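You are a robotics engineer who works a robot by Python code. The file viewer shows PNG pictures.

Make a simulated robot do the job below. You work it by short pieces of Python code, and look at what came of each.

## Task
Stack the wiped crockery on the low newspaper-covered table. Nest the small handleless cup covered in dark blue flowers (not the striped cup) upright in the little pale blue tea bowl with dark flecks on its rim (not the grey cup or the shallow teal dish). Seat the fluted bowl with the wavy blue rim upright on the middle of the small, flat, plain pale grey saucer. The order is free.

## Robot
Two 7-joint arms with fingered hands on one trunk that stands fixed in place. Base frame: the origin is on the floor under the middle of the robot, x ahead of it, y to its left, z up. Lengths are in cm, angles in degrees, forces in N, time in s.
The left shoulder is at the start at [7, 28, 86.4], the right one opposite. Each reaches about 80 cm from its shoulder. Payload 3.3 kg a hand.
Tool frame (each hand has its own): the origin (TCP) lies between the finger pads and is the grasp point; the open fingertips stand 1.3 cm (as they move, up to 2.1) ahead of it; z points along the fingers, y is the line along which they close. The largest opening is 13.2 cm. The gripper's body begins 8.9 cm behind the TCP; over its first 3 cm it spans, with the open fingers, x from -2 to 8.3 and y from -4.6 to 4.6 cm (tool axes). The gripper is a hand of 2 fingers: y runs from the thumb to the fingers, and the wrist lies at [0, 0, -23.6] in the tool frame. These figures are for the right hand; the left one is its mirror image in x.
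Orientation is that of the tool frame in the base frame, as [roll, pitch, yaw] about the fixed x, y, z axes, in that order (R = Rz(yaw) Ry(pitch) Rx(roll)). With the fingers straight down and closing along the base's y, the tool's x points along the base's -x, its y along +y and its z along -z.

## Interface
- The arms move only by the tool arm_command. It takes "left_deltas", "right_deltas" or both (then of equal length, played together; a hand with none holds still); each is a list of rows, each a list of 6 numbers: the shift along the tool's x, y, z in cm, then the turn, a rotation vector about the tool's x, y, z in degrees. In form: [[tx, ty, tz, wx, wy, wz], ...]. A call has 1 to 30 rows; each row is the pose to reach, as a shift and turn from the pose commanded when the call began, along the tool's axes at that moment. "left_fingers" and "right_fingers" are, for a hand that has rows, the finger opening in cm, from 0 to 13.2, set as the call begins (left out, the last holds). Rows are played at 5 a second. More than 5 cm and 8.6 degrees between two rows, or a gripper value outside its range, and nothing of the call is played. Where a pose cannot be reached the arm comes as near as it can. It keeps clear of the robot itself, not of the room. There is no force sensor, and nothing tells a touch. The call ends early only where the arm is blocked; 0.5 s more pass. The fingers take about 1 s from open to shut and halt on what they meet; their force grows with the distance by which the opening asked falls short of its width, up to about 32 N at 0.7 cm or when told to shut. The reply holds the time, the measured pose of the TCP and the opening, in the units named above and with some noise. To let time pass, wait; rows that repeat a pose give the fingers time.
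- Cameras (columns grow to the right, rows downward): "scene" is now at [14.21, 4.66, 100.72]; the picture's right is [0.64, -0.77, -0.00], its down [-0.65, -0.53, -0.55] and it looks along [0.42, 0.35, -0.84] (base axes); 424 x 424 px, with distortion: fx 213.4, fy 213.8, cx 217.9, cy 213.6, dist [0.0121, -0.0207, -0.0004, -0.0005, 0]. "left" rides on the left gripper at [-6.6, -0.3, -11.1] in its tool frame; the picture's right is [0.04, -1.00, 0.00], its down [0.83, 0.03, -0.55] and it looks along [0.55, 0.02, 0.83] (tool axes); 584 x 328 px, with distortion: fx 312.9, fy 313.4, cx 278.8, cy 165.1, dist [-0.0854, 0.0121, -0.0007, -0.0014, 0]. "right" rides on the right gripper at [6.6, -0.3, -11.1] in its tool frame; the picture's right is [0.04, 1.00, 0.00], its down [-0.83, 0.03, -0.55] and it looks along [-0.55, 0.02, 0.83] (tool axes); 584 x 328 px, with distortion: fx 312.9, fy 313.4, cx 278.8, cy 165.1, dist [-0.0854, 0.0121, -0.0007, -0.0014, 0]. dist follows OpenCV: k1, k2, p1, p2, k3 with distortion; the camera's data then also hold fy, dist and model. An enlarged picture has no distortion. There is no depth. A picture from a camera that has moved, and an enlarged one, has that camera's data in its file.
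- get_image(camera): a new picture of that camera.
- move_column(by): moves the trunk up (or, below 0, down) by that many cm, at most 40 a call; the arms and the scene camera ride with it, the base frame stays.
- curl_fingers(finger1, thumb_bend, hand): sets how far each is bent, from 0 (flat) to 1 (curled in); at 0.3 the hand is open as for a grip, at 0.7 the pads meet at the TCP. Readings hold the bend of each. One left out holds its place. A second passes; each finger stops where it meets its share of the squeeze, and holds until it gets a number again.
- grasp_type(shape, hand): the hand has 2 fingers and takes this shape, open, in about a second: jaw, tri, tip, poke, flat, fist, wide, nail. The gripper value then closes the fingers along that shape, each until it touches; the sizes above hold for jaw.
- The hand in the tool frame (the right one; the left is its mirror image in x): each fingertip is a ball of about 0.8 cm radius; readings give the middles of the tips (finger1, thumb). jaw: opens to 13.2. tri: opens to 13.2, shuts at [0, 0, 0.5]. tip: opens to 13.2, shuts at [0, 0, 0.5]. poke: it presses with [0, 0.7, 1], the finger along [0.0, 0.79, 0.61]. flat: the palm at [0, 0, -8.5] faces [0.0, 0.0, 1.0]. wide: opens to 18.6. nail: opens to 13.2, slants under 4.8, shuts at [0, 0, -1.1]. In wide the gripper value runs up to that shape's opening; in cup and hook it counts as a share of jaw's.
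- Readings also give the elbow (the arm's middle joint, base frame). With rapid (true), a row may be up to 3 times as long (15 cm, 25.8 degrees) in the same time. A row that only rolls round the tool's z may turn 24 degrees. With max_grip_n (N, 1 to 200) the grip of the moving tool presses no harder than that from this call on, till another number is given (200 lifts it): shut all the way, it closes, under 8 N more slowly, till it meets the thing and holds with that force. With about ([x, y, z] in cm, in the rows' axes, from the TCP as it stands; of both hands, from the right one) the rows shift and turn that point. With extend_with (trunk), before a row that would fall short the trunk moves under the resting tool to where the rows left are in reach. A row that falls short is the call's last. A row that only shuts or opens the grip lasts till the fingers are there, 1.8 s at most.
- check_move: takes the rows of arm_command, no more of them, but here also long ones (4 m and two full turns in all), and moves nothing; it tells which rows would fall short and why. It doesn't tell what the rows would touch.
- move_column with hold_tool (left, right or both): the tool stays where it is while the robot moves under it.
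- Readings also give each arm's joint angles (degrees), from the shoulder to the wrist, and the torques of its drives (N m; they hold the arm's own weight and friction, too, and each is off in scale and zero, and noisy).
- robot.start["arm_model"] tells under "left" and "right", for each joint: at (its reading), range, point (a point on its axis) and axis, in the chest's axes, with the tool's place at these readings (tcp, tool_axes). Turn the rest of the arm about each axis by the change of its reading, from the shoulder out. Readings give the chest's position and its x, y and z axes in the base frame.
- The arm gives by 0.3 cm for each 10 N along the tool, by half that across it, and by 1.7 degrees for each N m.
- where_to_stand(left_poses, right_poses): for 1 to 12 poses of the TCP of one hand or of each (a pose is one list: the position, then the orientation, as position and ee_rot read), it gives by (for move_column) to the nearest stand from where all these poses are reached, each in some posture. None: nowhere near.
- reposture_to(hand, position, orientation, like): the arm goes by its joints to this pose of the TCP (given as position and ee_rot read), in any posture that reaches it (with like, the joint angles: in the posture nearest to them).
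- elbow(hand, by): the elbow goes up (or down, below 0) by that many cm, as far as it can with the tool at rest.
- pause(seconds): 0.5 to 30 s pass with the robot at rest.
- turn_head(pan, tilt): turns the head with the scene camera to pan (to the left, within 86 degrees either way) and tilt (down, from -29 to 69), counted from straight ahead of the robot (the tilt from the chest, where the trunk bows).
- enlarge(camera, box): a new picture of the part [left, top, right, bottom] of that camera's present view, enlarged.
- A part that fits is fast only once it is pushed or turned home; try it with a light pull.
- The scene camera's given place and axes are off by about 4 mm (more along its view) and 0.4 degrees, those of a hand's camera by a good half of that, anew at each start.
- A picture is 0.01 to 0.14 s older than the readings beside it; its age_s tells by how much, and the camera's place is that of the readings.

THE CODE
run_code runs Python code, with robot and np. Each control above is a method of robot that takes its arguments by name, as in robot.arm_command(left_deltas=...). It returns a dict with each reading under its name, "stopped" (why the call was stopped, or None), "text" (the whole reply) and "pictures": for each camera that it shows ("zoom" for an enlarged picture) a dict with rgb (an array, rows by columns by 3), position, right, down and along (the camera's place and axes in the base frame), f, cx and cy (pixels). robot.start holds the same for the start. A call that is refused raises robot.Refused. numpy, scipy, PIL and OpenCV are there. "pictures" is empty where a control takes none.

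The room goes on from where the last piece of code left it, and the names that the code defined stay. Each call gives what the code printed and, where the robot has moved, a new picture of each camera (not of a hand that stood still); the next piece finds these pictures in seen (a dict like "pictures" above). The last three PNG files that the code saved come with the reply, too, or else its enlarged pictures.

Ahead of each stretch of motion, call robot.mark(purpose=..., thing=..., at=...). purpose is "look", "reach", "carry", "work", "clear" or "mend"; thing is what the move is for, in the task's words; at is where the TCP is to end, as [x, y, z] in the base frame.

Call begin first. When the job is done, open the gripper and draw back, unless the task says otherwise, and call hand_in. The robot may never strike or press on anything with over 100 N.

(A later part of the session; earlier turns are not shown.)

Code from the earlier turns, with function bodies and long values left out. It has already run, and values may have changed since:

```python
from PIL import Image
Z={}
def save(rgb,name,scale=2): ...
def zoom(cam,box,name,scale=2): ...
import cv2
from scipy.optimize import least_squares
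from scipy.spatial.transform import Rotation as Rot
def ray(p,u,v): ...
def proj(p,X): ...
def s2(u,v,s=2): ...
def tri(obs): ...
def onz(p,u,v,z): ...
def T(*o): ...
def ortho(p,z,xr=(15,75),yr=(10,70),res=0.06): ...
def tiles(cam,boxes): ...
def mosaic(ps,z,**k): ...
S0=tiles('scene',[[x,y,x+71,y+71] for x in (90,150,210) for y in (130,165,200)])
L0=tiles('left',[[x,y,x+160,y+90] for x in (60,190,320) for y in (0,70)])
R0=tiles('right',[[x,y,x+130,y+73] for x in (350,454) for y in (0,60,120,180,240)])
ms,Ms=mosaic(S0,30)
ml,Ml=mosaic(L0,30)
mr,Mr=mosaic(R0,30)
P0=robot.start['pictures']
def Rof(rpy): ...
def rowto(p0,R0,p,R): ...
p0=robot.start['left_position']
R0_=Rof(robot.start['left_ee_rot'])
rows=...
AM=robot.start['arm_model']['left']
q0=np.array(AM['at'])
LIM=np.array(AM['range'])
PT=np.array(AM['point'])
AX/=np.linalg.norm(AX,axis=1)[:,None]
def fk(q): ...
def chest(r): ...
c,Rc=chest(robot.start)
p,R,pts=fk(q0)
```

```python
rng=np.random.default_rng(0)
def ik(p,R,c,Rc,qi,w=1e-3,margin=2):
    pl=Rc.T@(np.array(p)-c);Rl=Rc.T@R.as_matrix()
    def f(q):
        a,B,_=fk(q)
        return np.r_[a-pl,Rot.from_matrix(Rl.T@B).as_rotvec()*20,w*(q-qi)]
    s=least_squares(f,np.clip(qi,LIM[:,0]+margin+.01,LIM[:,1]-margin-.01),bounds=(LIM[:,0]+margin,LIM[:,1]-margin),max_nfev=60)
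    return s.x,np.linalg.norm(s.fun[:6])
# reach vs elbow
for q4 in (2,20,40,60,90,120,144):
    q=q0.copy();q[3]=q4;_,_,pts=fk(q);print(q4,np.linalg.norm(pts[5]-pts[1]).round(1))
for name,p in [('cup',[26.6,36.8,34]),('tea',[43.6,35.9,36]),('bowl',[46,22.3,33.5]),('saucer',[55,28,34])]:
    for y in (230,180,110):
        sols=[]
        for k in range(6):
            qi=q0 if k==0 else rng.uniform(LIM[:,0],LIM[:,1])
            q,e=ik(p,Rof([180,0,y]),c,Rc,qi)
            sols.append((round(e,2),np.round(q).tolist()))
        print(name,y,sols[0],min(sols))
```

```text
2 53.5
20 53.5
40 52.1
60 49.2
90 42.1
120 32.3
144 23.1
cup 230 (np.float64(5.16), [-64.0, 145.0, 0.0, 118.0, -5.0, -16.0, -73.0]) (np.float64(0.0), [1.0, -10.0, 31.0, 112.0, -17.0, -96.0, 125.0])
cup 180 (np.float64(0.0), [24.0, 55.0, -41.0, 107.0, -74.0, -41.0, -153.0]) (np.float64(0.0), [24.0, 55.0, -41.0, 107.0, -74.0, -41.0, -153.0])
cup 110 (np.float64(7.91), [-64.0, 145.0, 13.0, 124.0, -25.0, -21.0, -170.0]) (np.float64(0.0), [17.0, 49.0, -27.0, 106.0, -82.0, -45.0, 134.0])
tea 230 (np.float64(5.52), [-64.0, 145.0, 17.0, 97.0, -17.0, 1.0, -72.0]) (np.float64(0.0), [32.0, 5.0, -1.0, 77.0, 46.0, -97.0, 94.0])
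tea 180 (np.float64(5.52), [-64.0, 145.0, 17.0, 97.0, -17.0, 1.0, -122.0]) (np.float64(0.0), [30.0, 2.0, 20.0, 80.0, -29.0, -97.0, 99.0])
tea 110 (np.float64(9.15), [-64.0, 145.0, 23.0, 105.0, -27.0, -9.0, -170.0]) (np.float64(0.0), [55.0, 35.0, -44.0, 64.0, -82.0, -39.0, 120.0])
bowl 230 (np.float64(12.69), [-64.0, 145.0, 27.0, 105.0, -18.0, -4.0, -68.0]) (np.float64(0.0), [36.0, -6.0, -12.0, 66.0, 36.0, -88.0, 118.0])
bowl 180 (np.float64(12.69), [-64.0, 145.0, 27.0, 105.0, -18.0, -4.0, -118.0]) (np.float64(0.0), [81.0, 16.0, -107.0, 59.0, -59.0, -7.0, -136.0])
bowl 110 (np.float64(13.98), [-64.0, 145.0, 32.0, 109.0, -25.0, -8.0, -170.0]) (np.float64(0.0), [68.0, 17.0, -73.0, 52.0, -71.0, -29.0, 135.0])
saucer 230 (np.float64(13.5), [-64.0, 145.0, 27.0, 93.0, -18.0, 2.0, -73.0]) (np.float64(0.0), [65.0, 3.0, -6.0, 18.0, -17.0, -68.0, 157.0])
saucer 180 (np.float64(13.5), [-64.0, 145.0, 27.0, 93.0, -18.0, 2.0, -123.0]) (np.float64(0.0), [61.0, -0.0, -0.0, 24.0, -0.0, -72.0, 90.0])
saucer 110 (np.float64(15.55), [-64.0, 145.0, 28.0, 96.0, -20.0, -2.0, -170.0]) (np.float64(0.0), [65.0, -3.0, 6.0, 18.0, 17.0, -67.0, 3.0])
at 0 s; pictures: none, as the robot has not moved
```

```python
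def family(p,R,c,Rc,n=40):
    S=[]
    for k in range(n):
        qi=rng.uniform(LIM[:,0],LIM[:,1])
        q,e=ik(p,R,c,Rc,qi,w=2e-4)
        if e<0.05:
            _,_,pts=fk(q); S.append((q,c+Rc@pts[3]))
    S.sort(key=lambda s:s[0][2])
    last=None
    for q,e in S:
        if last is None or np.abs(q-last).max()>8:
            m=np.minimum(q-LIM[:,0],LIM[:,1]-q).min()
            print('   ',np.round(q).astype(int).tolist(),'elbow',np.round(e).tolist(),'margin',round(m)); last=q
for name,p,y in [('precup',[26.6,36.8,48],230),('cup',[26.6,36.8,34],230),('tea',[43.6,35.9,36],230),('bowl',[46,22.3,33.5],215),('saucer',[55,28,34],210)]:
    print(name); family(p,Rof([180,0,y]),c,Rc)
```

```text
precup
    [124, 62, -143, 136, -58, -18, -66] elbow [22.0, 53.0, 89.0] margin 4
    [115, 66, -130, 136, -65, -18, -66] elbow [21.0, 54.0, 87.0] margin 8
    [102, 69, -113, 136, -73, -18, -66] elbow [20.0, 54.0, 85.0] margin 8
    [94, 70, -103, 136, -76, -18, -66] elbow [19.0, 55.0, 84.0] margin 8
    [81, 71, -88, 136, -82, -19, -66] elbow [18.0, 55.0, 82.0] margin 2
    [-43, 145, 0, 137, -19, -18, -65] elbow [29.0, 45.0, 97.0] margin 2
    [-44, 134, 11, 137, -34, -18, -65] elbow [26.0, 49.0, 95.0] margin 7
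    [104, -21, 116, 136, 71, -18, -62] elbow [35.0, 20.0, 85.0] margin 2
    [121, -8, 140, 137, 43, -18, -63] elbow [35.0, 26.0, 93.0] margin 7
cup
    [84, 57, -128, 111, -39, -27, -85] elbow [23.0, 51.0, 79.0] margin 19
    [77, 59, -118, 111, -44, -29, -87] elbow [22.0, 52.0, 78.0] margin 29
    [49, 62, -78, 109, -59, -34, -95] elbow [17.0, 52.0, 74.0] margin 25
    [37, 60, -62, 108, -65, -36, -98] elbow [15.0, 52.0, 72.0] margin 19
    [29, 57, -49, 108, -70, -39, -101] elbow [13.0, 51.0, 70.0] margin 14
    [21, 53, -35, 107, -77, -42, -104] elbow [12.0, 50.0, 68.0] margin 7
    [17, 49, -27, 106, -82, -45, -106] elbow [11.0, 49.0, 67.0] margin 2
    [3, 16, -13, 106, 82, -103, 74] elbow [5.0, 35.0, 58.0] margin 2
    [1, 11, -6, 108, 69, -100, 80] elbow [3.0, 34.0, 58.0] margin 15
    [-2, 5, 4, 110, 47, -98, 91] elbow [2.0, 31.0, 58.0] margin 17
    [-2, 0, 10, 112, 30, -97, 100] elbow [2.0, 29.0, 58.0] margin 18
    [-1, -7, 24, 112, -2, -96, 117] elbow [2.0, 26.0, 58.0] margin 16
    [0, -10, 30, 112, -15, -96, 124] elbow [3.0, 25.0, 58.0] margin 13
    [3, -12, 36, 112, -28, -96, 131] elbow [4.0, 24.0, 58.0] margin 11
    [8, -15, 46, 110, -50, -98, 142] elbow [6.0, 22.0, 58.0] margin 8
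    [14, -17, 56, 108, -70, -100, 153] elbow [9.0, 22.0, 58.0] margin 6
    [82, -21, 124, 110, 56, -32, -35] elbow [32.0, 20.0, 75.0] margin 2
    [92, -12, 141, 111, 42, -28, -42] elbow [35.0, 24.0, 78.0] margin 6
tea
    [99, 32, -140, 79, -37, 5, -79] elbow [32.0, 42.0, 82.0] margin 7
    [90, 38, -118, 76, -52, -2, -91] elbow [30.0, 44.0, 79.0] margin 29
    [81, 41, -100, 73, -61, -9, -99] elbow [29.0, 45.0, 77.0] margin 23
    [76, 41, -90, 71, -66, -14, -103] elbow [28.0, 45.0, 75.0] margin 18
    [65, 40, -68, 68, -74, -25, -111] elbow [26.0, 45.0, 72.0] margin 10
    [55, 35, -44, 64, -82, -39, -120] elbow [25.0, 43.0, 69.0] margin 2
    [37, 5, -5, 69, 72, -97, 71] elbow [21.0, 30.0, 61.0] margin 12
    [40, 3, -4, 64, 82, -95, 60] elbow [23.0, 29.0, 62.0] margin 2
    [31, 5, 0, 78, 40, -97, 98] elbow [18.0, 31.0, 60.0] margin 18
    [30, 5, 2, 80, 31, -97, 105] elbow [18.0, 31.0, 59.0] margin 18
    [29, 4, 6, 81, 19, -97, 114] elbow [17.0, 30.0, 59.0] margin 18
    [29, 3, 13, 82, -5, -97, 131] elbow [17.0, 30.0, 59.0] margin 18
    [30, 2, 18, 81, -22, -97, 144] elbow [18.0, 30.0, 59.0] margin 18
    [31, 2, 21, 80, -31, -97, 150] elbow [18.0, 30.0, 59.0] margin 18
    [67, -19, 70, 66, 80, -34, 13] elbow [30.0, 21.0, 70.0] margin 4
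    [79, -19, 97, 71, 68, -17, 1] elbow [33.0, 21.0, 74.0] margin 4
    [94, -13, 129, 77, 48, 0, -16] elbow [35.0, 23.0, 80.0] margin 10
    [101, -7, 145, 79, 35, 6, -27] elbow [36.0, 26.0, 83.0] margin 2
bowl
    [86, 14, -118, 61, -53, -1, -94] elbow [34.0, 33.0, 76.0] margin 29
    [77, 17, -95, 56, -64, -14, -108] elbow [32.0, 34.0, 73.0] margin 20
    [71, 17, -81, 53, -69, -23, -116] elbow [31.0, 34.0, 71.0] margin 15
    [66, 17, -69, 51, -72, -32, -122] elbow [30.0, 34.0, 70.0] margin 12
    [60, 15, -52, 50, -74, -45, -131] elbow [29.0, 33.0, 68.0] margin 10
    [57, 13, -42, 49, -75, -53, -137] elbow [28.0, 33.0, 67.0] margin 9
    [37, -8, -12, 63, 47, -87, 92] elbow [21.0, 23.0, 61.0] margin 15
    [34, -5, -12, 68, 25, -89, 113] elbow [20.0, 25.0, 60.0] margin 18
    [33, -3, -8, 70, 0, -90, 133] elbow [19.0, 26.0, 60.0] margin 20
    [34, -2, -6, 70, -13, -90, 144] elbow [20.0, 27.0, 60.0] margin 21
    [35, -1, -4, 68, -27, -89, 156] elbow [20.0, 27.0, 60.0] margin 16
    [38, 0, -3, 65, -42, -88, 170] elbow [21.0, 28.0, 61.0] margin 2
    [43, -15, -2, 54, 67, -77, 68] elbow [23.0, 20.0, 63.0] margin 8
    [48, -21, 14, 50, 73, -64, 53] elbow [25.0, 18.0, 65.0] margin 2
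saucer
    [67, 3, -8, 13, -19, -65, 139] elbow [32.0, 29.0, 71.0] margin 11
    [63, 2, -3, 22, -11, -70, 131] elbow [31.0, 29.0, 69.0] margin 20
    [61, -1, 1, 24, 3, -71, 117] elbow [30.0, 28.0, 69.0] margin 22
    [63, -2, 4, 21, 13, -69, 107] elbow [31.0, 27.0, 70.0] margin 19
    [68, -3, 8, 12, 19, -64, 101] elbow [32.0, 27.0, 72.0] margin 10
at 0 s; pictures: none, as the robot has not moved
```

```python
pre=[28.2,38.7,48]
for like in ([115,66,-130,134,-65,-18,-66],[100,69,-112,134,-72,-18,-66]):
    qg,e=ik(pre,Rof([180,0,230]),c,Rc,np.array(like,float))
    print(np.round(qg,1),e)
    for s in np.linspace(0,1,11):
        q=q0+(qg-q0)*s; p,R,pts=fk(q)
        print(round(s,1),np.round(c+Rc@p,1),'z axis',np.round((Rc@R)[:,2],2),'elbow',np.round(c+Rc@pts[3]))
```

```text
[ 116.1   69.1 -130.   131.3  -65.   -14.9  -72.7] 6.748650092518227e-05
0.0 [32.8 45.  64.5] z axis [ 0.  0. -1.] elbow [ 15.  50. 104.]
0.1 [30.7 48.2 63.3] z axis [ 0.05 -0.02 -1.  ] elbow [ 11.  52. 102.]
0.2 [28.7 49.3 61. ] z axis [ 0.08 -0.07 -0.99] elbow [ 8. 54. 99.]
0.3 [27.2 48.5 58. ] z axis [ 0.09 -0.13 -0.99] elbow [ 6. 56. 96.]
0.4 [26.4 46.2 54.9] z axis [ 0.09 -0.19 -0.98] elbow [ 5. 57. 92.]
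0.5 [26.1 43.2 52.3] z axis [ 0.07 -0.24 -0.97] elbow [ 6. 57. 89.]
0.6 [26.2 40.  50.2] z axis [ 0.05 -0.27 -0.96] elbow [ 8. 57. 86.]
0.7 [26.4 37.5 48.8] z axis [ 0.02 -0.27 -0.96] elbow [11. 57. 85.]
0.8 [26.7 36.1 47.9] z axis [-0.01 -0.22 -0.98] elbow [14. 56. 84.]
0.9 [27.2 36.5 47.6] z axis [-0.02 -0.13 -0.99] elbow [17. 56. 85.]
1.0 [28.2 38.7 48. ] z axis [-0.  0. -1.] elbow [20. 54. 87.]
[ 101.7   71.9 -111.2  131.   -72.5  -15.5  -73.2] 6.746910586011077e-05
0.0 [32.8 45.  64.5] z axis [ 0.  0. -1.] elbow [ 15.  50. 104.]
0.1 [30.9 48.1 63.4] z axis [ 0.04 -0.01 -1.  ] elbow [ 11.  52. 102.]
0.2 [28.9 49.5 61.3] z axis [ 0.06 -0.04 -1.  ] elbow [  8.  54. 100.]
0.3 [27.3 49.3 58.7] z axis [ 0.07 -0.08 -0.99] elbow [ 7. 55. 97.]
0.4 [26.3 47.8 55.8] z axis [ 0.07 -0.13 -0.99] elbow [ 6. 56. 93.]
0.5 [25.8 45.5 53.2] z axis [ 0.05 -0.17 -0.98] elbow [ 6. 57. 90.]
0.6 [25.7 42.8 51.1] z axis [ 0.03 -0.2  -0.98] elbow [ 8. 57. 87.]
0.7 [25.9 40.4 49.4] z axis [ 0.01 -0.2  -0.98] elbow [10. 57. 85.]
0.8 [26.4 38.6 48.4] z axis [-0.01 -0.17 -0.99] elbow [13. 57. 84.]
0.9 [27.1 38.  47.9] z axis [-0.02 -0.1  -0.99] elbow [16. 56. 84.]
1.0 [28.2 38.7 48. ] z axis [-0.  0. -1.] elbow [19. 55. 85.]
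at 0 s; pictures: none, as the robot has not moved
```

```python
CUP='small handleless cup covered in dark blue flowers'
robot.mark(purpose='reach',thing=CUP,at=pre)
r=robot.reposture_to(hand='left',position=pre,orientation=[180,0,230-360],like=[108,70,-120,131,-69,-15,-73])
print(r['text'])
```

```text
time: 3.7
left_position: [28.24, 38.77, 48.03]
left_ee_rot: [-179.9, -0.1, -130.0]
left_gripper_width: 13.2
left_shape: jaw
left_bend: [0.3, 0.3]
left_fingertips: [[-0.04, 7.43, 0.51], [-0.02, -7.5, 0.51]]
left_joint angles: [107.0, 71.6, -116.9, 131.8, -70.9, -15.2, -72.5]
left_joint torques: [4.77, -0.36, 4.83, 0.98, 0.02, -0.03, 0.04]
left_elbow: [18.48, 54.87, 85.37]
right_position: [34.5, 3.22, 59.73]
right_ee_rot: [-179.9, -0.1, -180.0]
right_gripper_width: 13.19
right_shape: jaw
right_bend: [0.3, 0.3]
right_fingertips: [[0.0, 7.34, 0.43], [-0.01, -7.43, 0.54]]
right_joint angles: [115.9, -16.3, -93.7, 84.9, -84.0, 12.0, 101.4]
right_joint torques: [11.52, 2.28, 4.65, -1.44, -0.01, 0.05, 0.0]
right_elbow: [33.72, -17.26, 91.73]
trunk travel left (down, up): [-15.0, 61.1]
chest position: [5.4, 0.1, 86.83]
chest axes: [[0.9696, -0.0005, -0.2448], [0.0, 1.0, -0.0018], [0.2448, 0.0017, 0.9696]]
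head pan, tilt: [39.5, 56.7]
at 4 s; pictures: scene, left
```

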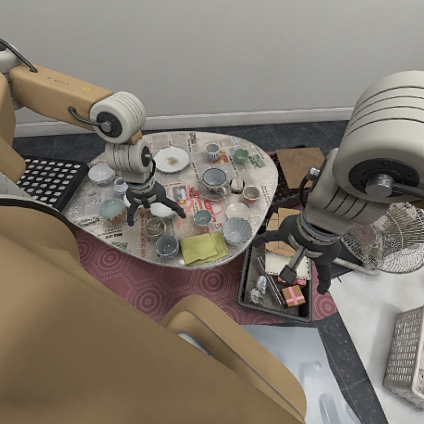

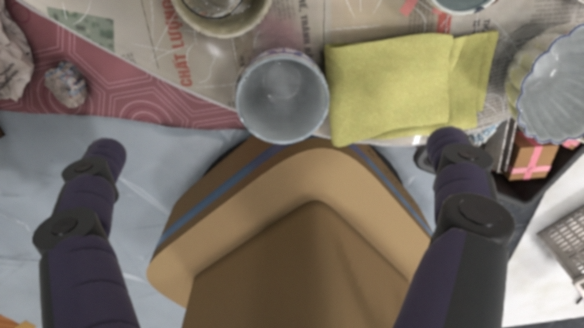

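```python
R1=r; P1=dict(seen)
print({a:b for a,b in seen['left'].items() if a!='rgb'})
L1=tiles('left',[[x,y,x+160,y+90] for x in (0,110,220,330,424) for y in (0,70)])
S1=tiles('scene',[[x,y,x+71,y+71] for x in (90,150,210) for y in (130,165,200)])
zoom('left',[185,40,385,152],'l1_cup')
zoom('left',[384,0,584,160],'l1_bowl')
zoom('scene',[120,160,200,240],'s1_hand')
```

```text
{'position': array([32.54, 43.89, 59.06]), 'right': array([ 0.7408, -0.6717,  0.0008]), 'down': array([-0.5594, -0.6162,  0.5544]), 'along': array([-0.3718, -0.4111, -0.8323]), 'f': 312.9, 'cx': 278.8, 'cy': 165.1, 'fy': 313.4, 'dist': array([-0.0854,  0.0121, -0.0007, -0.0014,  0.    ]), 'model': 'radial', 'age_s': 0.051}
l1_cup (327, 584, 3) 891.8 273.0 364.5
l1_bowl (327, 584, 3) 573.0 -44.1 336.5
s1_hand (424, 424, 3) 1133.7 518.7 283.9
at 4 s; pictures: l1_cup.png, l1_bowl.png, s1_hand.png
```

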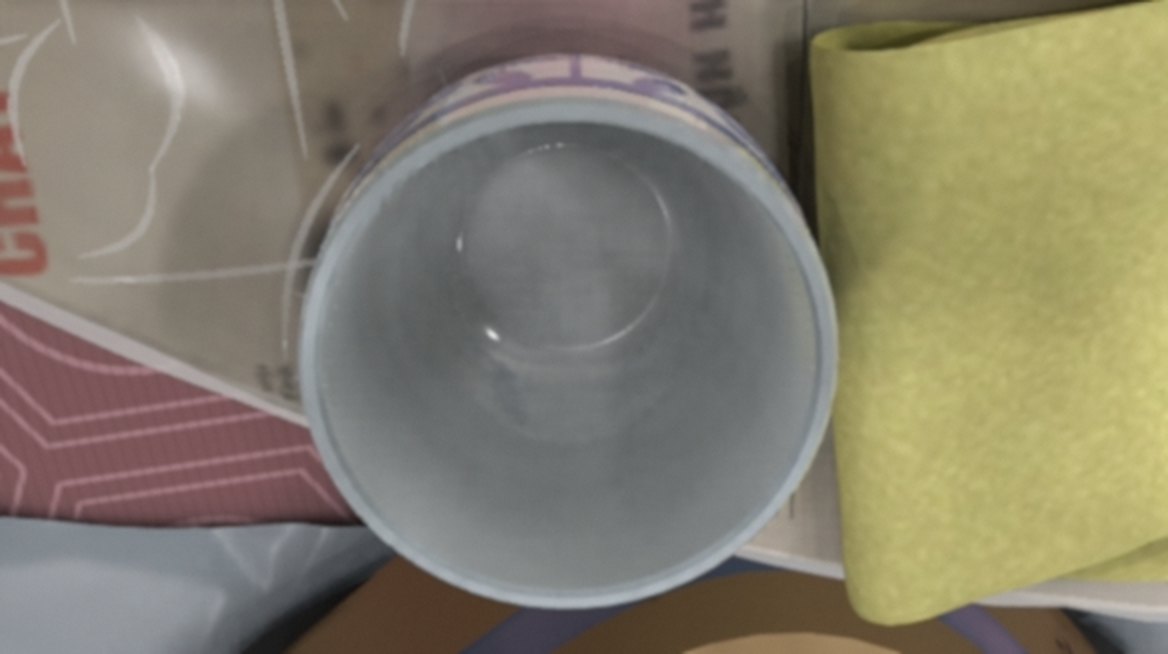

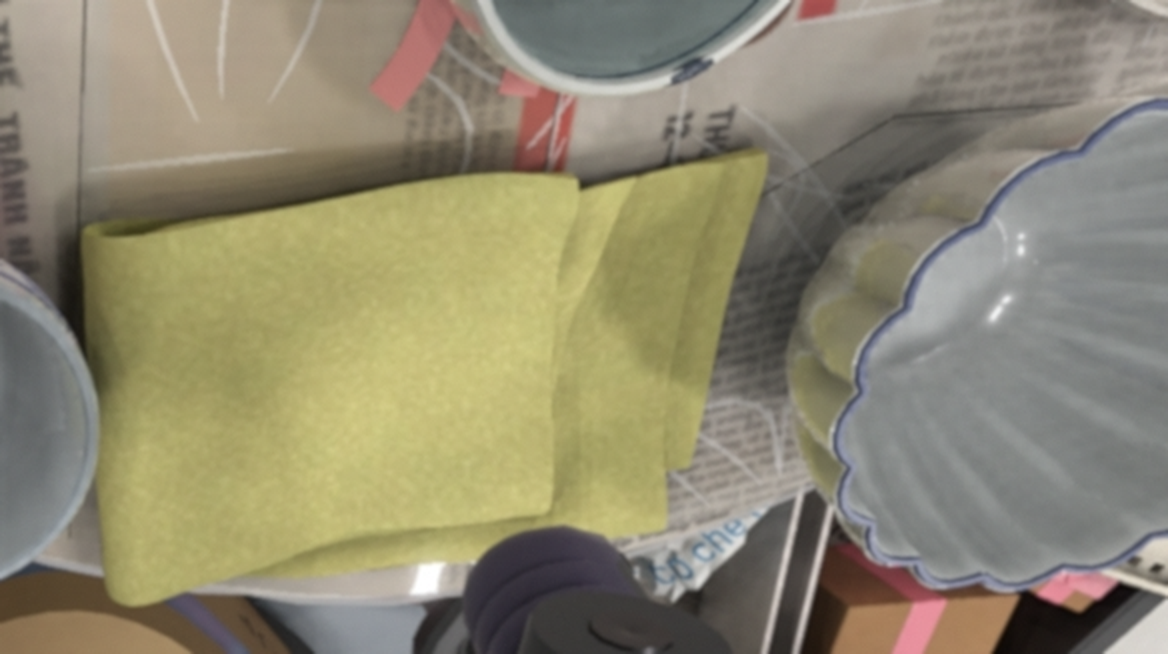

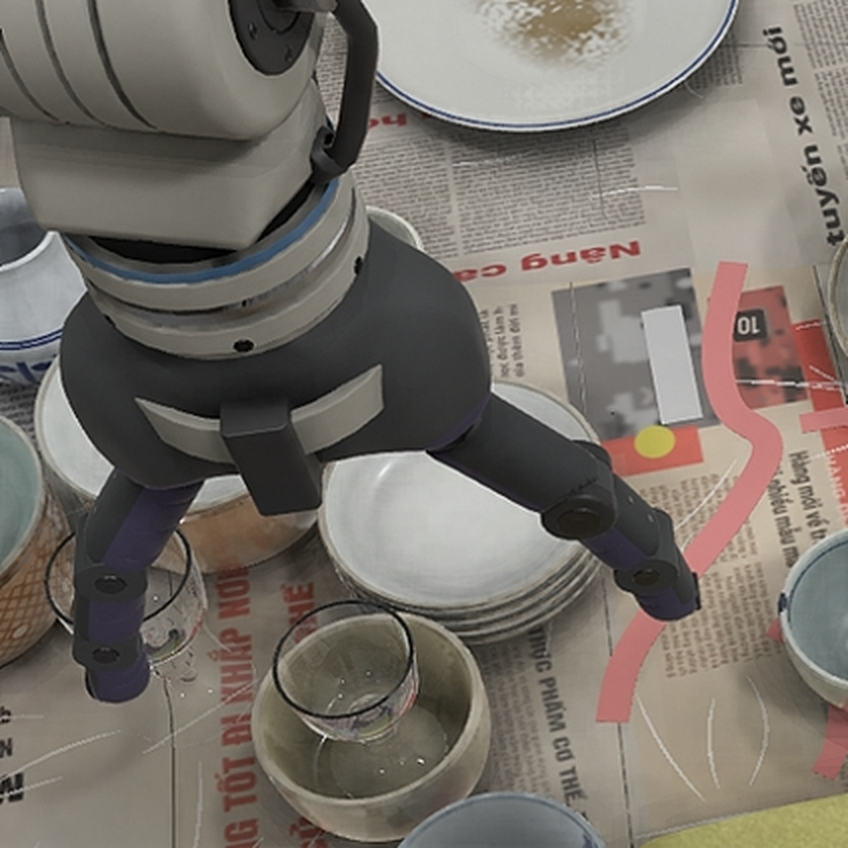

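```python
XR=(12,75);YR=(10,70);RES=0.05
VIEWS={}
def addview(name,cam,ps,z=30.0):
    img,M=mosaic(ps,z,xr=XR,yr=YR,res=RES)
    p=ps[0]
    A=np.stack([p['right'],p['down'],p['along']],1); U,_,Vt=np.linalg.svd(A); A=U@Vt
    g=cv2.cvtColor(img,cv2.COLOR_RGB2GRAY).astype('float32')
    g=cv2.GaussianBlur(g,(0,0),1.3)-cv2.GaussianBlur(g,(0,0),7)
    VIEWS[name]=dict(cam=cam,img=img,M=M,g=g,o=np.array(p['position'],float),A=A,z=z)
addview('S0','scene',S0);addview('L0','left',L0);addview('R0','right',R0);addview('L1','left',L1);addview('S1','scene',S1)
def px2w(u,v,z): return np.array([XR[1]-v*RES,YR[1]-u*RES,z])
def match(a,b,h=20,s=24,step=20,th=0.8):
    A=VIEWS[a];B=VIEWS[b];out=[]
    H,W=A['g'].shape
    for v in range(h+s,H-h-s-1,step):
        for u in range(h+s,W-h-s-1,step):
            if not A['M'][v-h-6:v+h+7,u-h-6:u+h+7].all() or not B['M'][v-h-12:v+h+13,u-h-12:u+h+13].all(): continue
            t=A['g'][v-h:v+h+1,u-h:u+h+1]
            gy,gx=np.gradient(t);ev=np.linalg.eigvalsh([[np.mean(gx*gx),np.mean(gx*gy)],[np.mean(gx*gy),np.mean(gy*gy)]])
            if ev[0]<0.6 or ev[0]/ev[1]<0.2: continue
            m=cv2.matchTemplate(B['g'][v-h-s:v+h+s+1,u-h-s:u+h+s+1],t,cv2.TM_CCOEFF_NORMED)
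            _,mx,_,(i,j)=cv2.minMaxLoc(m)
            if mx<th or i in(0,2*s) or j in (0,2*s): continue
            di=0.5*(m[j,i-1]-m[j,i+1])/(m[j,i-1]-2*mx+m[j,i+1]);dj=0.5*(m[j-1,i]-m[j+1,i])/(m[j-1,i]-2*mx+m[j+1,i])
            out.append((a,b,px2w(u,v,A['z']),px2w(u+i+di-s,v+j+dj-s,B['z'])))
    return out
MT=[]
import itertools
for a,b in itertools.combinations(VIEWS,2):
    if {a,b}=={'S0','S1'}: m=match(a,b,step=80)
    else: m=match(a,b,th=0.75)
    MT+=m
    if m:
        d=np.array([x[3]-x[2] for x in m]);print(a,b,len(m),np.round(np.median(d,0),2),np.round(d.std(0),2))
CAMS=['scene','left','right']
def corrected(name,x,names):
    V=VIEWS[name];k=CAMS.index(V['cam']);i=names.index(name)
    d=x[1+6*k:7+6*k]+x[19+6*i:25+6*i]
    return V['o']+V['A']@d[:3], V['A']@Rot.from_rotvec(np.radians(d[3:])).as_matrix()
def BA(MT):
    names=list(VIEWS)
    G={}
    for a,b,Xa,Xb in MT: G.setdefault((a,b),[]).append((VIEWS[a]['A'].T@(Xa-VIEWS[a]['o']),VIEWS[b]['A'].T@(Xb-VIEWS[b]['o'])))
    G={k:np.array(v) for k,v in G.items()}
    sig=np.r_[[0.3,0.3,0.5,0.3,0.3,0.3],[0.17,0.17,0.25,0.18,0.18,0.18]*2,[0.03,0.03,0.03,0.06,0.06,0.06]*len(names)]
    def res(x,raw=False):
        C={n:corrected(n,x,names) for n in names};out=[]
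        for (a,b),D in G.items():
            P=[]
            for n,d in((a,D[:,0]),(b,D[:,1])):
                o,A=C[n];w=d@A.T;P.append(o[:2]+w[:,:2]*((x[0]-o[2])/w[:,2])[:,None])
            out.append((P[0]-P[1]).ravel())
        e=np.concatenate(out)
        if raw: return e
        e=e/0.04
        e=np.sign(e)*np.sqrt(np.log1p(e*e))*0.6
        return np.r_[e,x[1:]/sig]
    x0=np.zeros(19+6*len(names));x0[0]=30
    s=least_squares(lambda x:np.r_[res(x,True)/0.2,x[1:]/sig],x0,loss='soft_l1')
    s=least_squares(res,s.x)
    cov=np.linalg.inv(s.jac.T@s.jac)
    print('table z',s.x[0].round(2),'+-',np.sqrt(cov[0,0]).round(2),'median res',np.median(np.abs(res(s.x,True))).round(3))
    for k,n in enumerate(CAMS): print(n,np.round(s.x[1+6*k:7+6*k],2))
    print(np.round(s.x[19:].reshape(-1,6),2))
    return s.x,names
XB,NB=BA(MT)
```

```text
S0 L0 103 [-0.42 -0.13  0.  ] [0.09 0.12 0.  ]
S0 R0 358 [ 0.36 -0.49  0.  ] [0.15 0.26 0.  ]
S0 L1 48 [-0.37 -0.37  0.  ] [0.17 0.27 0.  ]
S0 S1 76 [-0.   -0.02  0.  ] [0.01 0.01 0.  ]
L0 R0 9 [ 0.76 -0.43  0.  ] [0.16 0.31 0.  ]
L0 L1 68 [ 0.1  -0.26  0.  ] [0.09 0.19 0.  ]
L0 S1 103 [0.42 0.11 0.  ] [0.06 0.07 0.  ]
R0 L1 13 [-0.55 -0.41  0.  ] [0.24 0.42 0.  ]
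R0 S1 345 [-0.37  0.47  0.  ] [0.15 0.29 0.  ]
L1 S1 54 [0.35 0.36 0.  ] [0.16 0.27 0.  ]
table z 30.3 +- 0.2 median res 0.011
scene [-0.47 -0.03 -0.04  0.03  0.36 -0.19]
left [ 0.25 -0.15 -0.15  0.16 -0.12 -0.19]
right [ 0.32 -0.06 -0.14  0.07  0.18 -0.07]
[[-0.    0.    0.   -0.    0.01 -0.  ]
 [ 0.01 -0.   -0.02  0.02  0.03 -0.05]
 [ 0.01 -0.   -0.    0.01  0.02 -0.01]
 [-0.   -0.    0.01 -0.   -0.04  0.03]
 [-0.   -0.   -0.    0.    0.   -0.  ]]
at 4 s; pictures: none, as the robot has not moved
```

```python
def fix(p,cam):
    k=CAMS.index(cam);d=XB[1+6*k:7+6*k]
    A=np.stack([p['right'],p['down'],p['along']],1);U,_,Vt=np.linalg.svd(A);A=U@Vt
    A2=A@Rot.from_rotvec(np.radians(d[3:])).as_matrix()
    q=dict(p);q['position']=np.array(p['position'])+A@d[:3];q['right'],q['down'],q['along']=A2.T
    return q
def cam_of(n): return {'s':'scene','l':'left','r':'right'}[n[0]]
def F(n): return fix(Z[n],cam_of(n))
def T(*o):
    X,e=tri([(F(n),*s2(u,v)) for n,u,v in o]); return np.round(X,2),np.round(e,2)
def circfit(obs,x0,fixz=None):
    def f(x):
        e=[]
        for n,pts in obs.items():
            p=F(n)
            for u,v in pts:
                X=onz(p,*s2(u,v),x[2] if fixz is None else fixz);e.append(np.hypot(*(X[:2]-x[:2]))-x[3])
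        return np.array(e)
    s=least_squares(f,x0);return np.round(s.x,2),np.round(np.abs(s.fun).max(),2)
print('cup',circfit({'l1_cup':[(300,365),(837,345),(570,608),(570,100),(375,540),(765,528)],'l_cup':[(914,410),(755,571),(775,273),(613,435)],'s_cup':[(311,550),(580,525),(460,417),(430,658)]},[26.5,36.7,36,3.7]))
print('tea',T(('s_bowl',243,463),('r_bowl',884,146),('l1_bowl',692,71)),T(('s_bowl',75,382),('r_bowl',1008,128)),T(('s_bowl',240,307),('r_bowl',917,222)))
def overlay(n,circs,name=None,scale=2):
    p=F(n);im=Image.fromarray(p['rgb'].astype('uint8'));im=np.array(im.resize((im.width*scale,im.height*scale),Image.LANCZOS))
    for (x,y,z,rr),col in circs:
        t=np.linspace(0,2*np.pi,120)
        uv=(proj(p,np.stack([x+rr*np.cos(t),y+rr*np.sin(t),z+0*t],1))+0.5)*scale-0.5
        for u,v in uv:
            if abs(u)<5000 and abs(v)<5000: cv2.circle(im,(int(round(u)),int(round(v))),1,col,-1)
    Image.fromarray(im).save((name or n)+'_o.png')
    return im
```

```text
cup (array([26.7 , 36.71, 36.06,  3.67]), np.float64(0.08))
tea (array([42.11, 32.13, 34.52]), array([0.02, 0.04, 0.06])) (array([41.  , 38.05, 34.34]), array([0.05, 0.05])) (array([46.36, 35.97, 34.37]), array([0.02, 0.02]))
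at 4 s; pictures: none, as the robot has not moved
```

```python
def zoom_(cam,box,name):
    p=robot.enlarge(camera=cam, box=box)['pictures']['zoom'];Z[name]=p;return p
zoom('scene',[188,203,218,233],'s1_tea')
zoom('scene',[152,231,184,263],'s1_cup')
zoom('right',[478,84,550,148],'r1_tea')
```

```text
s1_tea (424, 424, 3) 2964.8 418.8 150.9
s1_cup (424, 424, 3) 2827.7 872.4 -229.8
r1_tea (327, 584, 3) 1475.0 -886.5 410.2
at 4 s; pictures: s1_tea.png, s1_cup.png, r1_tea.png
```

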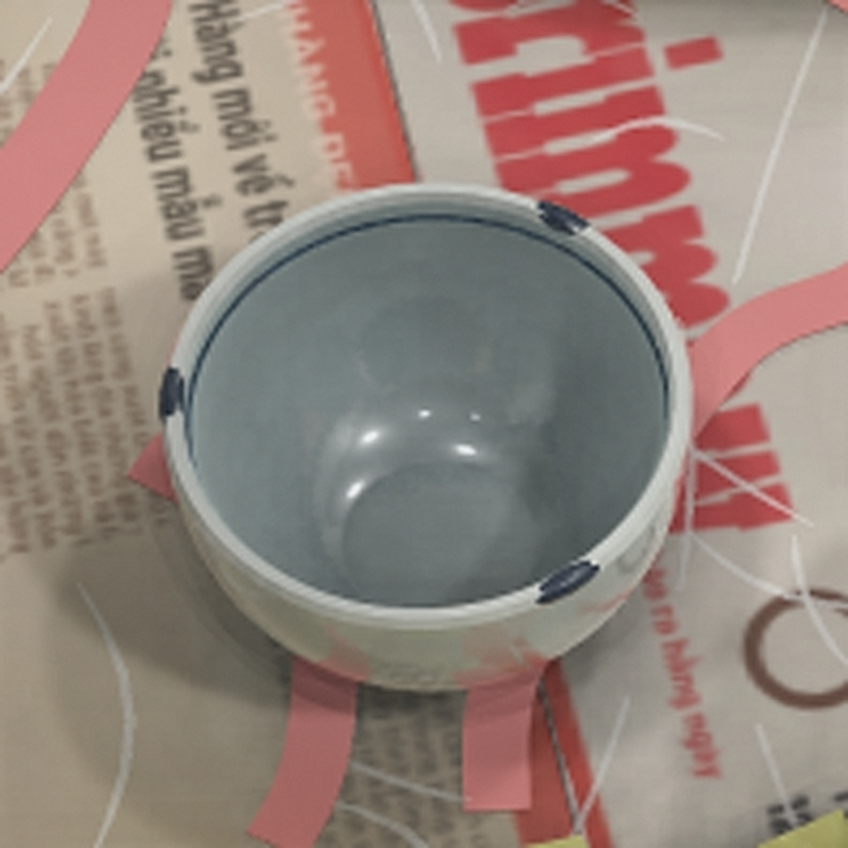

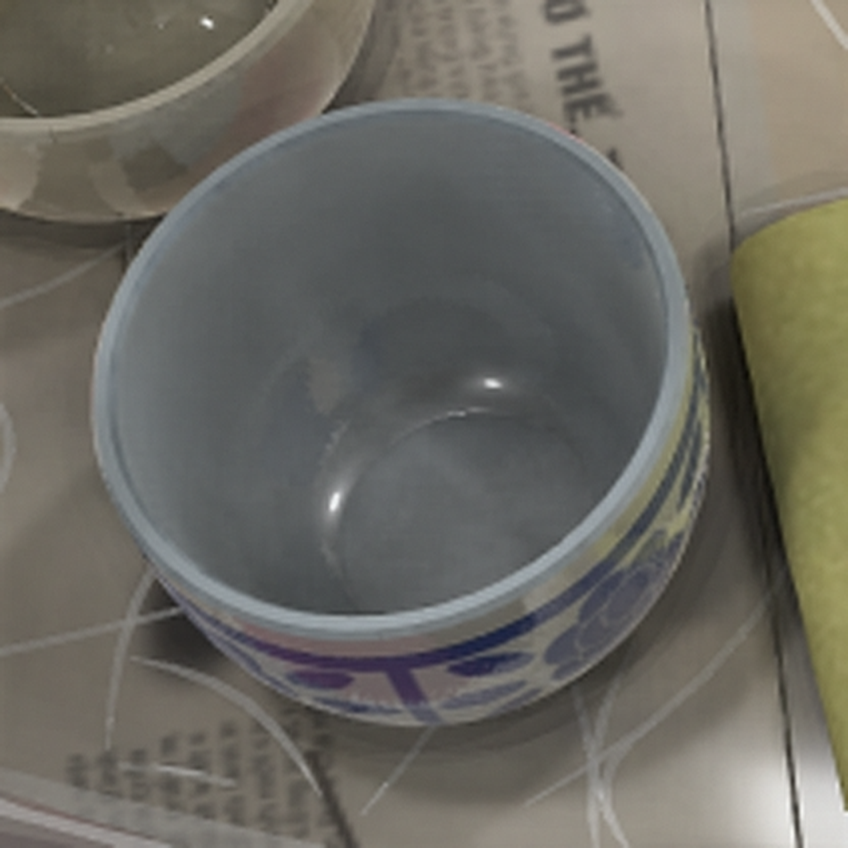

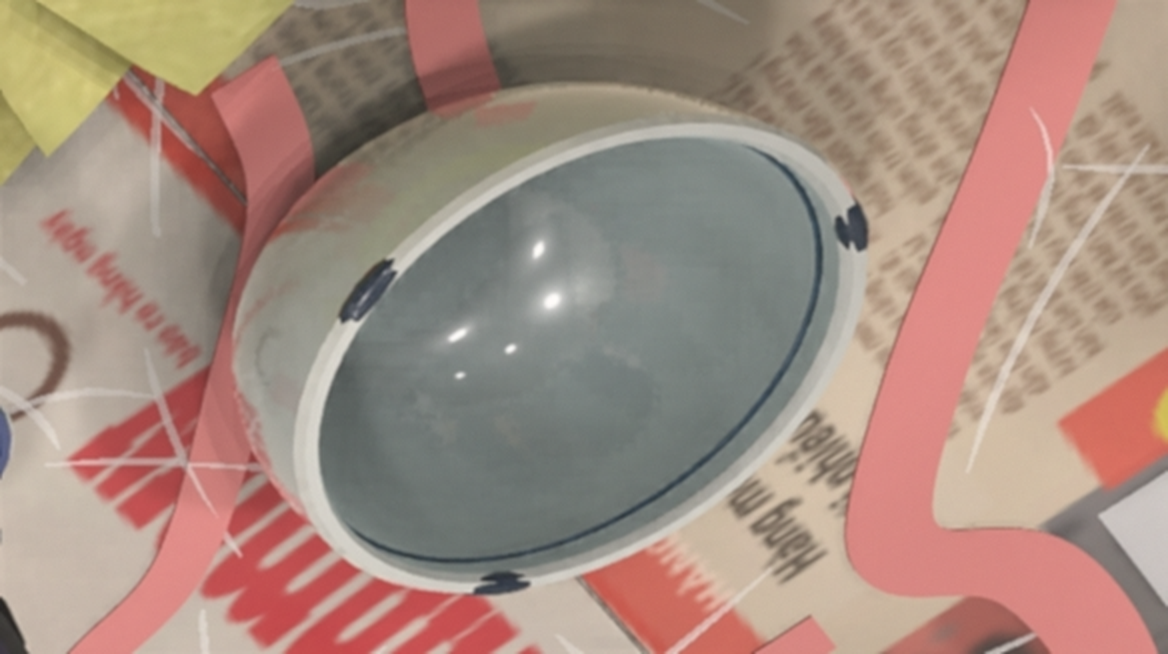

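```python
print('tea outer',circfit({'s1_tea':[(163,420),(692,395),(430,184),(415,623),(600,238),(230,260)],'r1_tea':[(867,260),(500,592),(295,450),(700,122),(740,487),(460,202)]},[43,35,34.4,3.5]))
print('tea inner',circfit({'s1_tea':[(186,420),(671,400),(415,605),(430,202)],'r1_tea':[(319,450),(700,139),(500,571),(840,260)]},[43,35,34.4,3.2]))
print(T(('s1_tea',568,581),('r1_tea',369,290),('l1_bowl',692,71)),T(('s1_tea',171,393),('r1_tea',851,227)),T(('s1_tea',562,217),('r1_tea',502,583)))
print('cup',circfit({'l1_cup':[(300,365),(837,345),(570,608),(570,100),(375,540),(765,528)],'l_cup':[(914,410),(755,571),(775,273),(613,435)],'s1_cup':[(93,410),(420,98),(690,330),(360,640)]},[26.5,36.7,36,3.7]))
def carve(cxy,sil,zs):
    for n,pts in sil.items():
        p=F(n);out=[]
        for z in zs:
            out.append(min(np.hypot(*(onz(p,*s2(u,v),z)[:2]-cxy)) for u,v in pts))
        print(n,np.round(out,2))
zs=np.arange(30.3,36.2,0.5);print(np.round(zs-30.3,1))
carve(np.array([26.7,36.71]),{'s1_cup':[(430,727),(350,720),(500,714),(570,683),(640,620),(695,520),(710,440),(280,695),(220,650)],'l1_cup':[(575,54),(500,65),(650,68),(430,100),(720,108)],'r_cup':[(658,0),(675,62),(710,120),(790,178),(870,208),(960,230)]},zs)
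carve(np.array([43.16,35.38]),{'s1_tea':[(420,691),(340,680),(520,673),(600,622),(260,635)],'r1_tea':[(600,83),(500,91),(400,122),(320,178),(255,258),(234,350),(250,440)]},zs)
```

```text
tea outer (array([42.83, 35.13, 34.97,  3.42]), np.float64(0.08))
tea inner (array([42.83, 35.12, 34.93,  3.14]), np.float64(0.04))
(array([42.09, 32.14, 34.57]), array([0.07, 0.08, 0.07])) (array([40.79, 37.8 , 34.86]), array([0., 0.])) (array([46.06, 35.62, 35.01]), array([0.02, 0.02]))
cup (array([26.69, 36.71, 36.06,  3.67]), np.float64(0.07))
[0.  0.5 1.  1.5 2.  2.5 3.  3.5 4.  4.5 5.  5.5]
s1_cup [2.42 2.64 2.86 3.08 3.29 3.45 3.53 3.6  3.69 3.79 3.9  4.02]
l1_cup [2.93 3.05 3.16 3.27 3.38 3.48 3.56 3.65 3.74 3.83 3.92 4.01]
r_cup [2.26 2.52 2.81 3.12 3.36 3.5  3.61 3.64 3.72 3.71 3.75 3.85]
s1_tea [2.16 2.43 2.69 2.93 3.15 3.37 3.61 3.85 4.1  4.35 4.61 4.87]
r1_tea [1.67 2.05 2.43 2.68 2.96 3.1  3.29 3.54 3.82 4.13 4.46 4.81]
at 4 s; pictures: none, as the robot has not moved
```

```python
Rr1=tiles('right',[[x,y,x+130,y+73] for x in (350,454) for y in (0,60,120,180,240)])
def extend(name,cam,ps,others=None):
    global MT
    addview(name,cam,ps,z=30.3)
    for a in (others or [v for v in VIEWS if v!=name]):
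        m=match(a,name,th=0.75,step=(60 if VIEWS[a]['cam']==cam and cam!='left' else 24),s=30)
        MT+=m
        if m: d=np.array([x[3]-x[2] for x in m]);print(a,name,len(m),np.round(np.median(d,0),2))
extend('R1','right',Rr1)
XB,NB=BA(MT)
def fix(p,cam):
    k=CAMS.index(cam);d=XB[1+6*k:7+6*k].copy()
    for i,n in enumerate(NB):
        if VIEWS[n]['cam']==cam and np.allclose(VIEWS[n]['o'],p['position'],atol=1e-6): d+=XB[19+6*i:25+6*i];break
    A=np.stack([p['right'],p['down'],p['along']],1);U,_,Vt=np.linalg.svd(A);A=U@Vt
    A2=A@Rot.from_rotvec(np.radians(d[3:])).as_matrix()
    q=dict(p);q['position']=np.array(p['position'])+A@d[:3];q['right'],q['down'],q['along']=A2.T
    return q
for n in Z:
    if isinstance(n,str): print(n,Z[n]['position'])
print({n:VIEWS[n]['o'] for n in VIEWS})
TEAO={'s1_tea':[(163,420),(692,395),(430,184),(415,623),(600,238),(230,260)],'r1_tea':[(867,260),(500,592),(295,450),(700,122),(740,487),(460,202)]}
TEAI={'s1_tea':[(186,420),(671,400),(415,605),(430,202)],'r1_tea':[(319,450),(700,139),(500,571),(840,260)]}
print('tea outer',circfit(TEAO,[43,35,34.4,3.5]))
print('tea inner',circfit(TEAI,[43,35,34.4,3.2]))
print(T(('s1_tea',568,581),('r1_tea',369,290),('l1_bowl',692,71)),T(('s1_tea',171,393),('r1_tea',851,227)),T(('s1_tea',562,217),('r1_tea',502,583)))
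CUPO={'l1_cup':[(300,365),(837,345),(570,608),(570,100),(375,540),(765,528)],'l_cup':[(914,410),(755,571),(775,273),(613,435)],'s1_cup':[(93,410),(420,98),(690,330),(360,640)]}
print('cup',circfit(CUPO,[26.5,36.7,36,3.7]))
```

```text
S0 R1 252 [ 0.18 -0.51  0.3 ]
L0 R1 6 [ 0.61 -0.54  0.3 ]
R0 R1 68 [-0.19 -0.08  0.3 ]
L1 R1 13 [0.41 0.35 0.3 ]
S1 R1 234 [ 0.18 -0.49  0.3 ]
table z 30.35 +- 0.19 median res 0.012
scene [-0.47 -0.05 -0.03  0.02  0.35 -0.2 ]
left [ 0.26 -0.12 -0.17  0.17 -0.11 -0.19]
right [ 0.37 -0.06 -0.06  0.08  0.15 -0.06]
[[-0.    0.    0.   -0.    0.01 -0.  ]
 [ 0.01 -0.01 -0.01  0.03  0.03 -0.05]
 [-0.01  0.01 -0.07 -0.    0.06 -0.02]
 [-0.    0.    0.01 -0.01 -0.04  0.03]
 [-0.   -0.   -0.    0.    0.   -0.  ]
 [ 0.03 -0.01  0.07  0.01 -0.04  0.02]]
s_cup [ 14.21   4.66 100.72]
s_bowl [ 14.21   4.66 100.72]
l_cup [39.28 44.95 75.46]
s_left [ 14.21   4.66 100.72]
s_far [ 14.21   4.66 100.72]
r_bowl [27.83  2.96 70.6 ]
s_hand [ 14.21   4.66 100.72]
l_left [39.28 44.95 75.46]
r_cup [27.83  2.96 70.6 ]
s_right [ 14.21   4.66 100.72]
l1_cup [32.54 43.89 59.06]
l1_bowl [32.54 43.89 59.06]
s1_hand [ 14.34   4.69 100.43]
s1_tea [ 14.34   4.69 100.43]
s1_cup [ 14.34   4.69 100.43]
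r1_tea [27.82  2.99 70.82]
{'S0': array([ 14.21,   4.66, 100.72]), 'L0': array([39.28, 44.95, 75.46]), 'R0': array([27.83,  2.96, 70.6 ]), 'L1': array([32.54, 43.89, 59.06]), 'S1': array([ 14.34,   4.69, 100.43]), 'R1': array([27.82,  2.99, 70.82])}
tea outer (array([42.99, 35.28, 34.68,  3.43]), np.float64(0.08))
tea inner (array([42.99, 35.27, 34.63,  3.15]), np.float64(0.04))
(array([42.11, 32.11, 34.56]), array([0.02, 0.04, 0.04])) (array([40.94, 37.97, 34.56]), array([0.01, 0.01])) (array([46.24, 35.78, 34.71]), array([0.02, 0.02]))
cup (array([26.71, 36.7 , 36.12,  3.67]), np.float64(0.08))
at 4 s; pictures: 133_zoom.png, 134_zoom.png, 135_zoom.png
```

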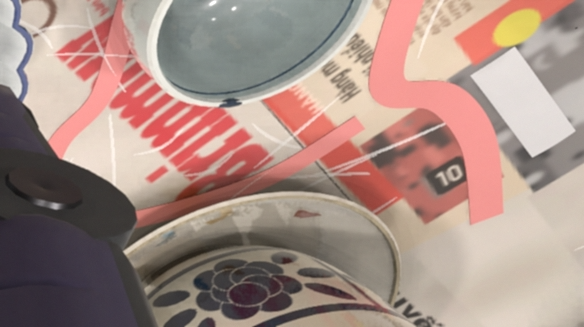

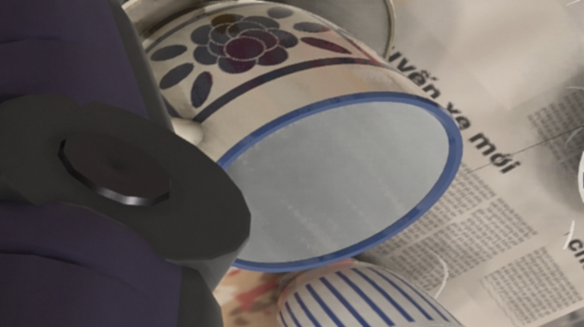

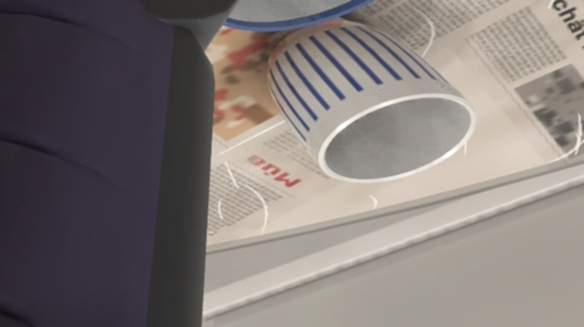

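```python
from scipy.interpolate import PchipInterpolator
CMD={'p':np.array(pre,float),'yaw':230.0}
def path(way,vmax=3.0,nmin=2):
    # way: list of (x,y,z,yaw); smooth curve from the commanded pose, eased in and out
    W=np.array([list(CMD['p'])+[CMD['yaw']]]+[list(w) for w in way],float)
    seg=np.maximum(np.linalg.norm(np.diff(W[:,:3],axis=0),axis=1),np.abs(np.diff(W[:,3]))*0.45)
    s=np.r_[0,np.cumsum(seg)]
    f=PchipInterpolator(s,W)
    n=max(nmin,int(np.ceil(s[-1]/vmax*1.3)))
    t=np.arange(1,n+1)/n
    e=0.4*t+0.6*(3*t*t-2*t**3)
    return f(e*s[-1])
def rows_of(Pw):
    Ra=Rof([180,0,CMD['yaw']])
    return [[float(a) for a in rowto(CMD['p'],Ra,w[:3],Rof([180,0,w[3]]))] for w in Pw]
def brief(r):
    for k in ('stopped','time','left_position','left_ee_rot','left_gripper_width','left_fingertips','left_bend','left_joint angles','left_joint torques','left_elbow','chest position'): print(k,r.get(k))
def go(way,vmax=3.0,nmin=2,check=True,**kw):
    Pw=path(way,vmax,nmin);rows=rows_of(Pw)
    if check:
        t=robot.check_move(left_deltas=rows)['text']
        if 'would fall short' in t: print('NOT MOVED',t);return None
    r=robot.arm_command(left_deltas=rows,**kw)
    CMD['p']=Pw[-1,:3].copy();CMD['yaw']=Pw[-1,3]
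    brief(r);return r
G=[26.71,36.70,35.1]
allp=[G+[230],[26.7,36.7,42,230],[43.05,35.3,43,230],[43.05,35.3,37.4,230],[43.05,35.3,45,230],[45.5,22,45,215]]
print(robot.check_move(left_deltas=rows_of(np.array(allp)))['text'])
print(np.round(path([[26.85,36.9,41,230],G+[230]],2.5),2))
```

```text
every row is in reach
left fingertips at the last pose, as now bent (base frame): [[41.3, 28.1, 44.5], [49.8, 15.9, 44.5]]
[[ 27.88  38.28  46.89 230.  ]
 [ 27.43  37.68  45.1  230.  ]
 [ 27.02  37.14  42.89 230.  ]
 [ 26.83  36.87  40.51 230.  ]
 [ 26.75  36.76  38.22 230.  ]
 [ 26.72  36.71  36.32 230.  ]
 [ 26.71  36.7   35.1  230.  ]]
at 4 s; pictures: scene
```

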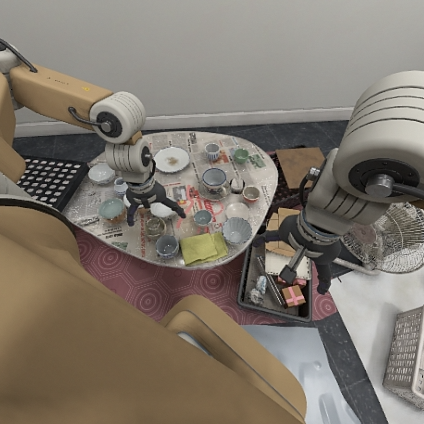

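```python
robot.mark(purpose='reach',thing=CUP,at=G)
r=go([[26.85,36.9,41,230],G+[230]],2.5,left_fingers=10.0)
zoom('scene',[135,205,205,275],'s2_cup')
```

```text
stopped None
time 5.5
left_position [26.61, 36.5, 35.16]
left_ee_rot [179.9, -0.2, -129.9]
left_gripper_width 9.72
left_fingertips [[-0.01, 5.85, 0.39], [-0.02, -5.84, 0.53]]
left_bend [0.4, 0.41]
left_joint angles [81.7, 59.6, -120.6, 114.0, -45.9, -28.9, -84.1]
left_joint torques [5.15, 3.74, 3.41, 2.27, 0.11, -0.11, 0.0]
left_elbow [22.07, 51.95, 78.4]
chest position [5.4, 0.1, 86.83]
s2_cup (424, 424, 3) 1294.2 501.9 52.3
at 6 s; pictures: scene, left, s2_cup.png
```

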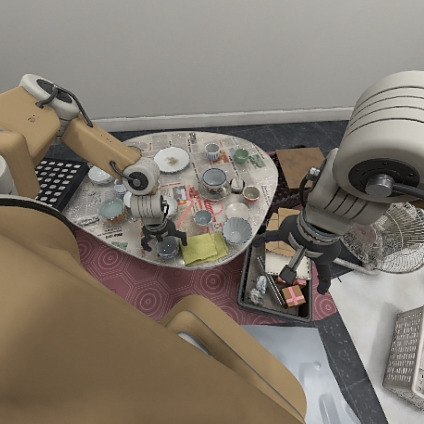

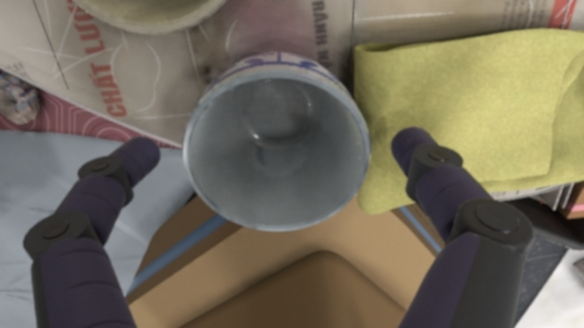

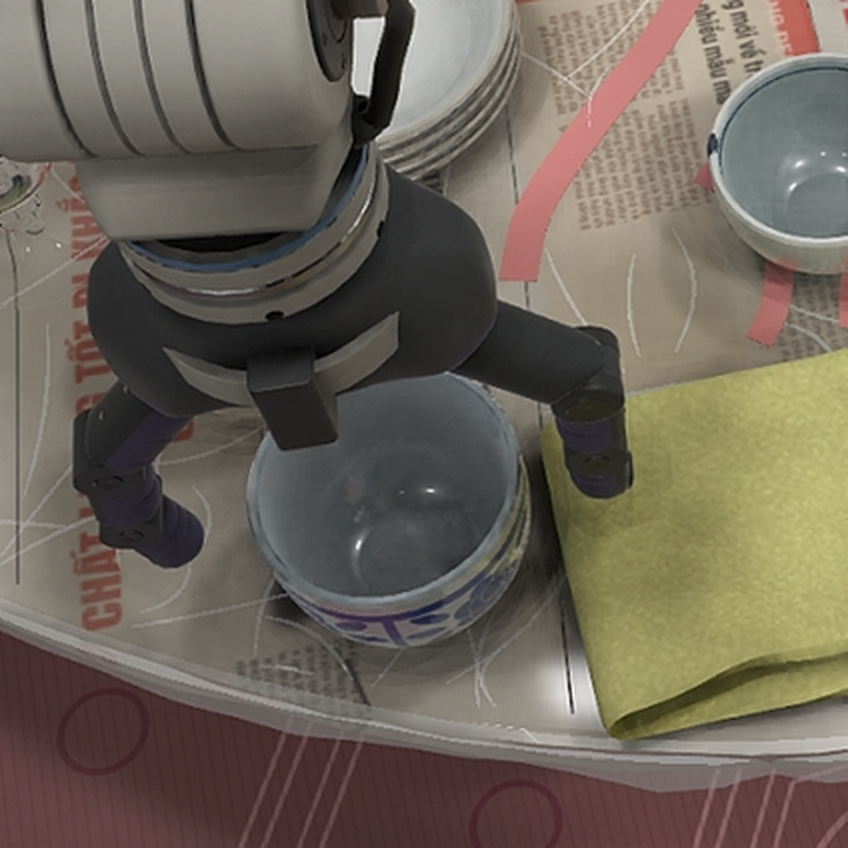

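```python
R2=r;P2=dict(seen)
L2=tiles('left',[[x,y,x+200,y+112] for x in (0,130,260,384) for y in (0,90)])
extend('L2','left',L2,others=['S0','L0','L1','R1'])
XB,NB=BA(MT)
zoom('left',[110,40,450,240],'l2_cup')
```

```text
S0 L2 16 [-0.25 -0.31  0.3 ]
L0 L2 22 [ 0.23 -0.19  0.3 ]
L1 L2 29 [0.12 0.05 0.3 ]
table z 30.42 +- 0.17 median res 0.012
scene [-0.46 -0.06  0.07  0.04  0.35 -0.19]
left [ 0.3  -0.1  -0.17  0.21 -0.13 -0.21]
right [ 0.42 -0.04 -0.04  0.07  0.15 -0.05]
[[-0.    0.    0.   -0.    0.01 -0.  ]
 [ 0.01 -0.01 -0.01  0.03  0.03 -0.04]
 [-0.01  0.01 -0.07 -0.    0.06 -0.02]
 [ 0.    0.01  0.   -0.01 -0.03  0.05]
 [-0.   -0.   -0.    0.    0.   -0.  ]
 [ 0.03 -0.01  0.07  0.01 -0.04  0.02]
 [-0.   -0.    0.01  0.   -0.02 -0.04]]
l2_cup (327, 584, 3) 493.4 289.0 205.1
at 6 s; pictures: l2_cup.png
```

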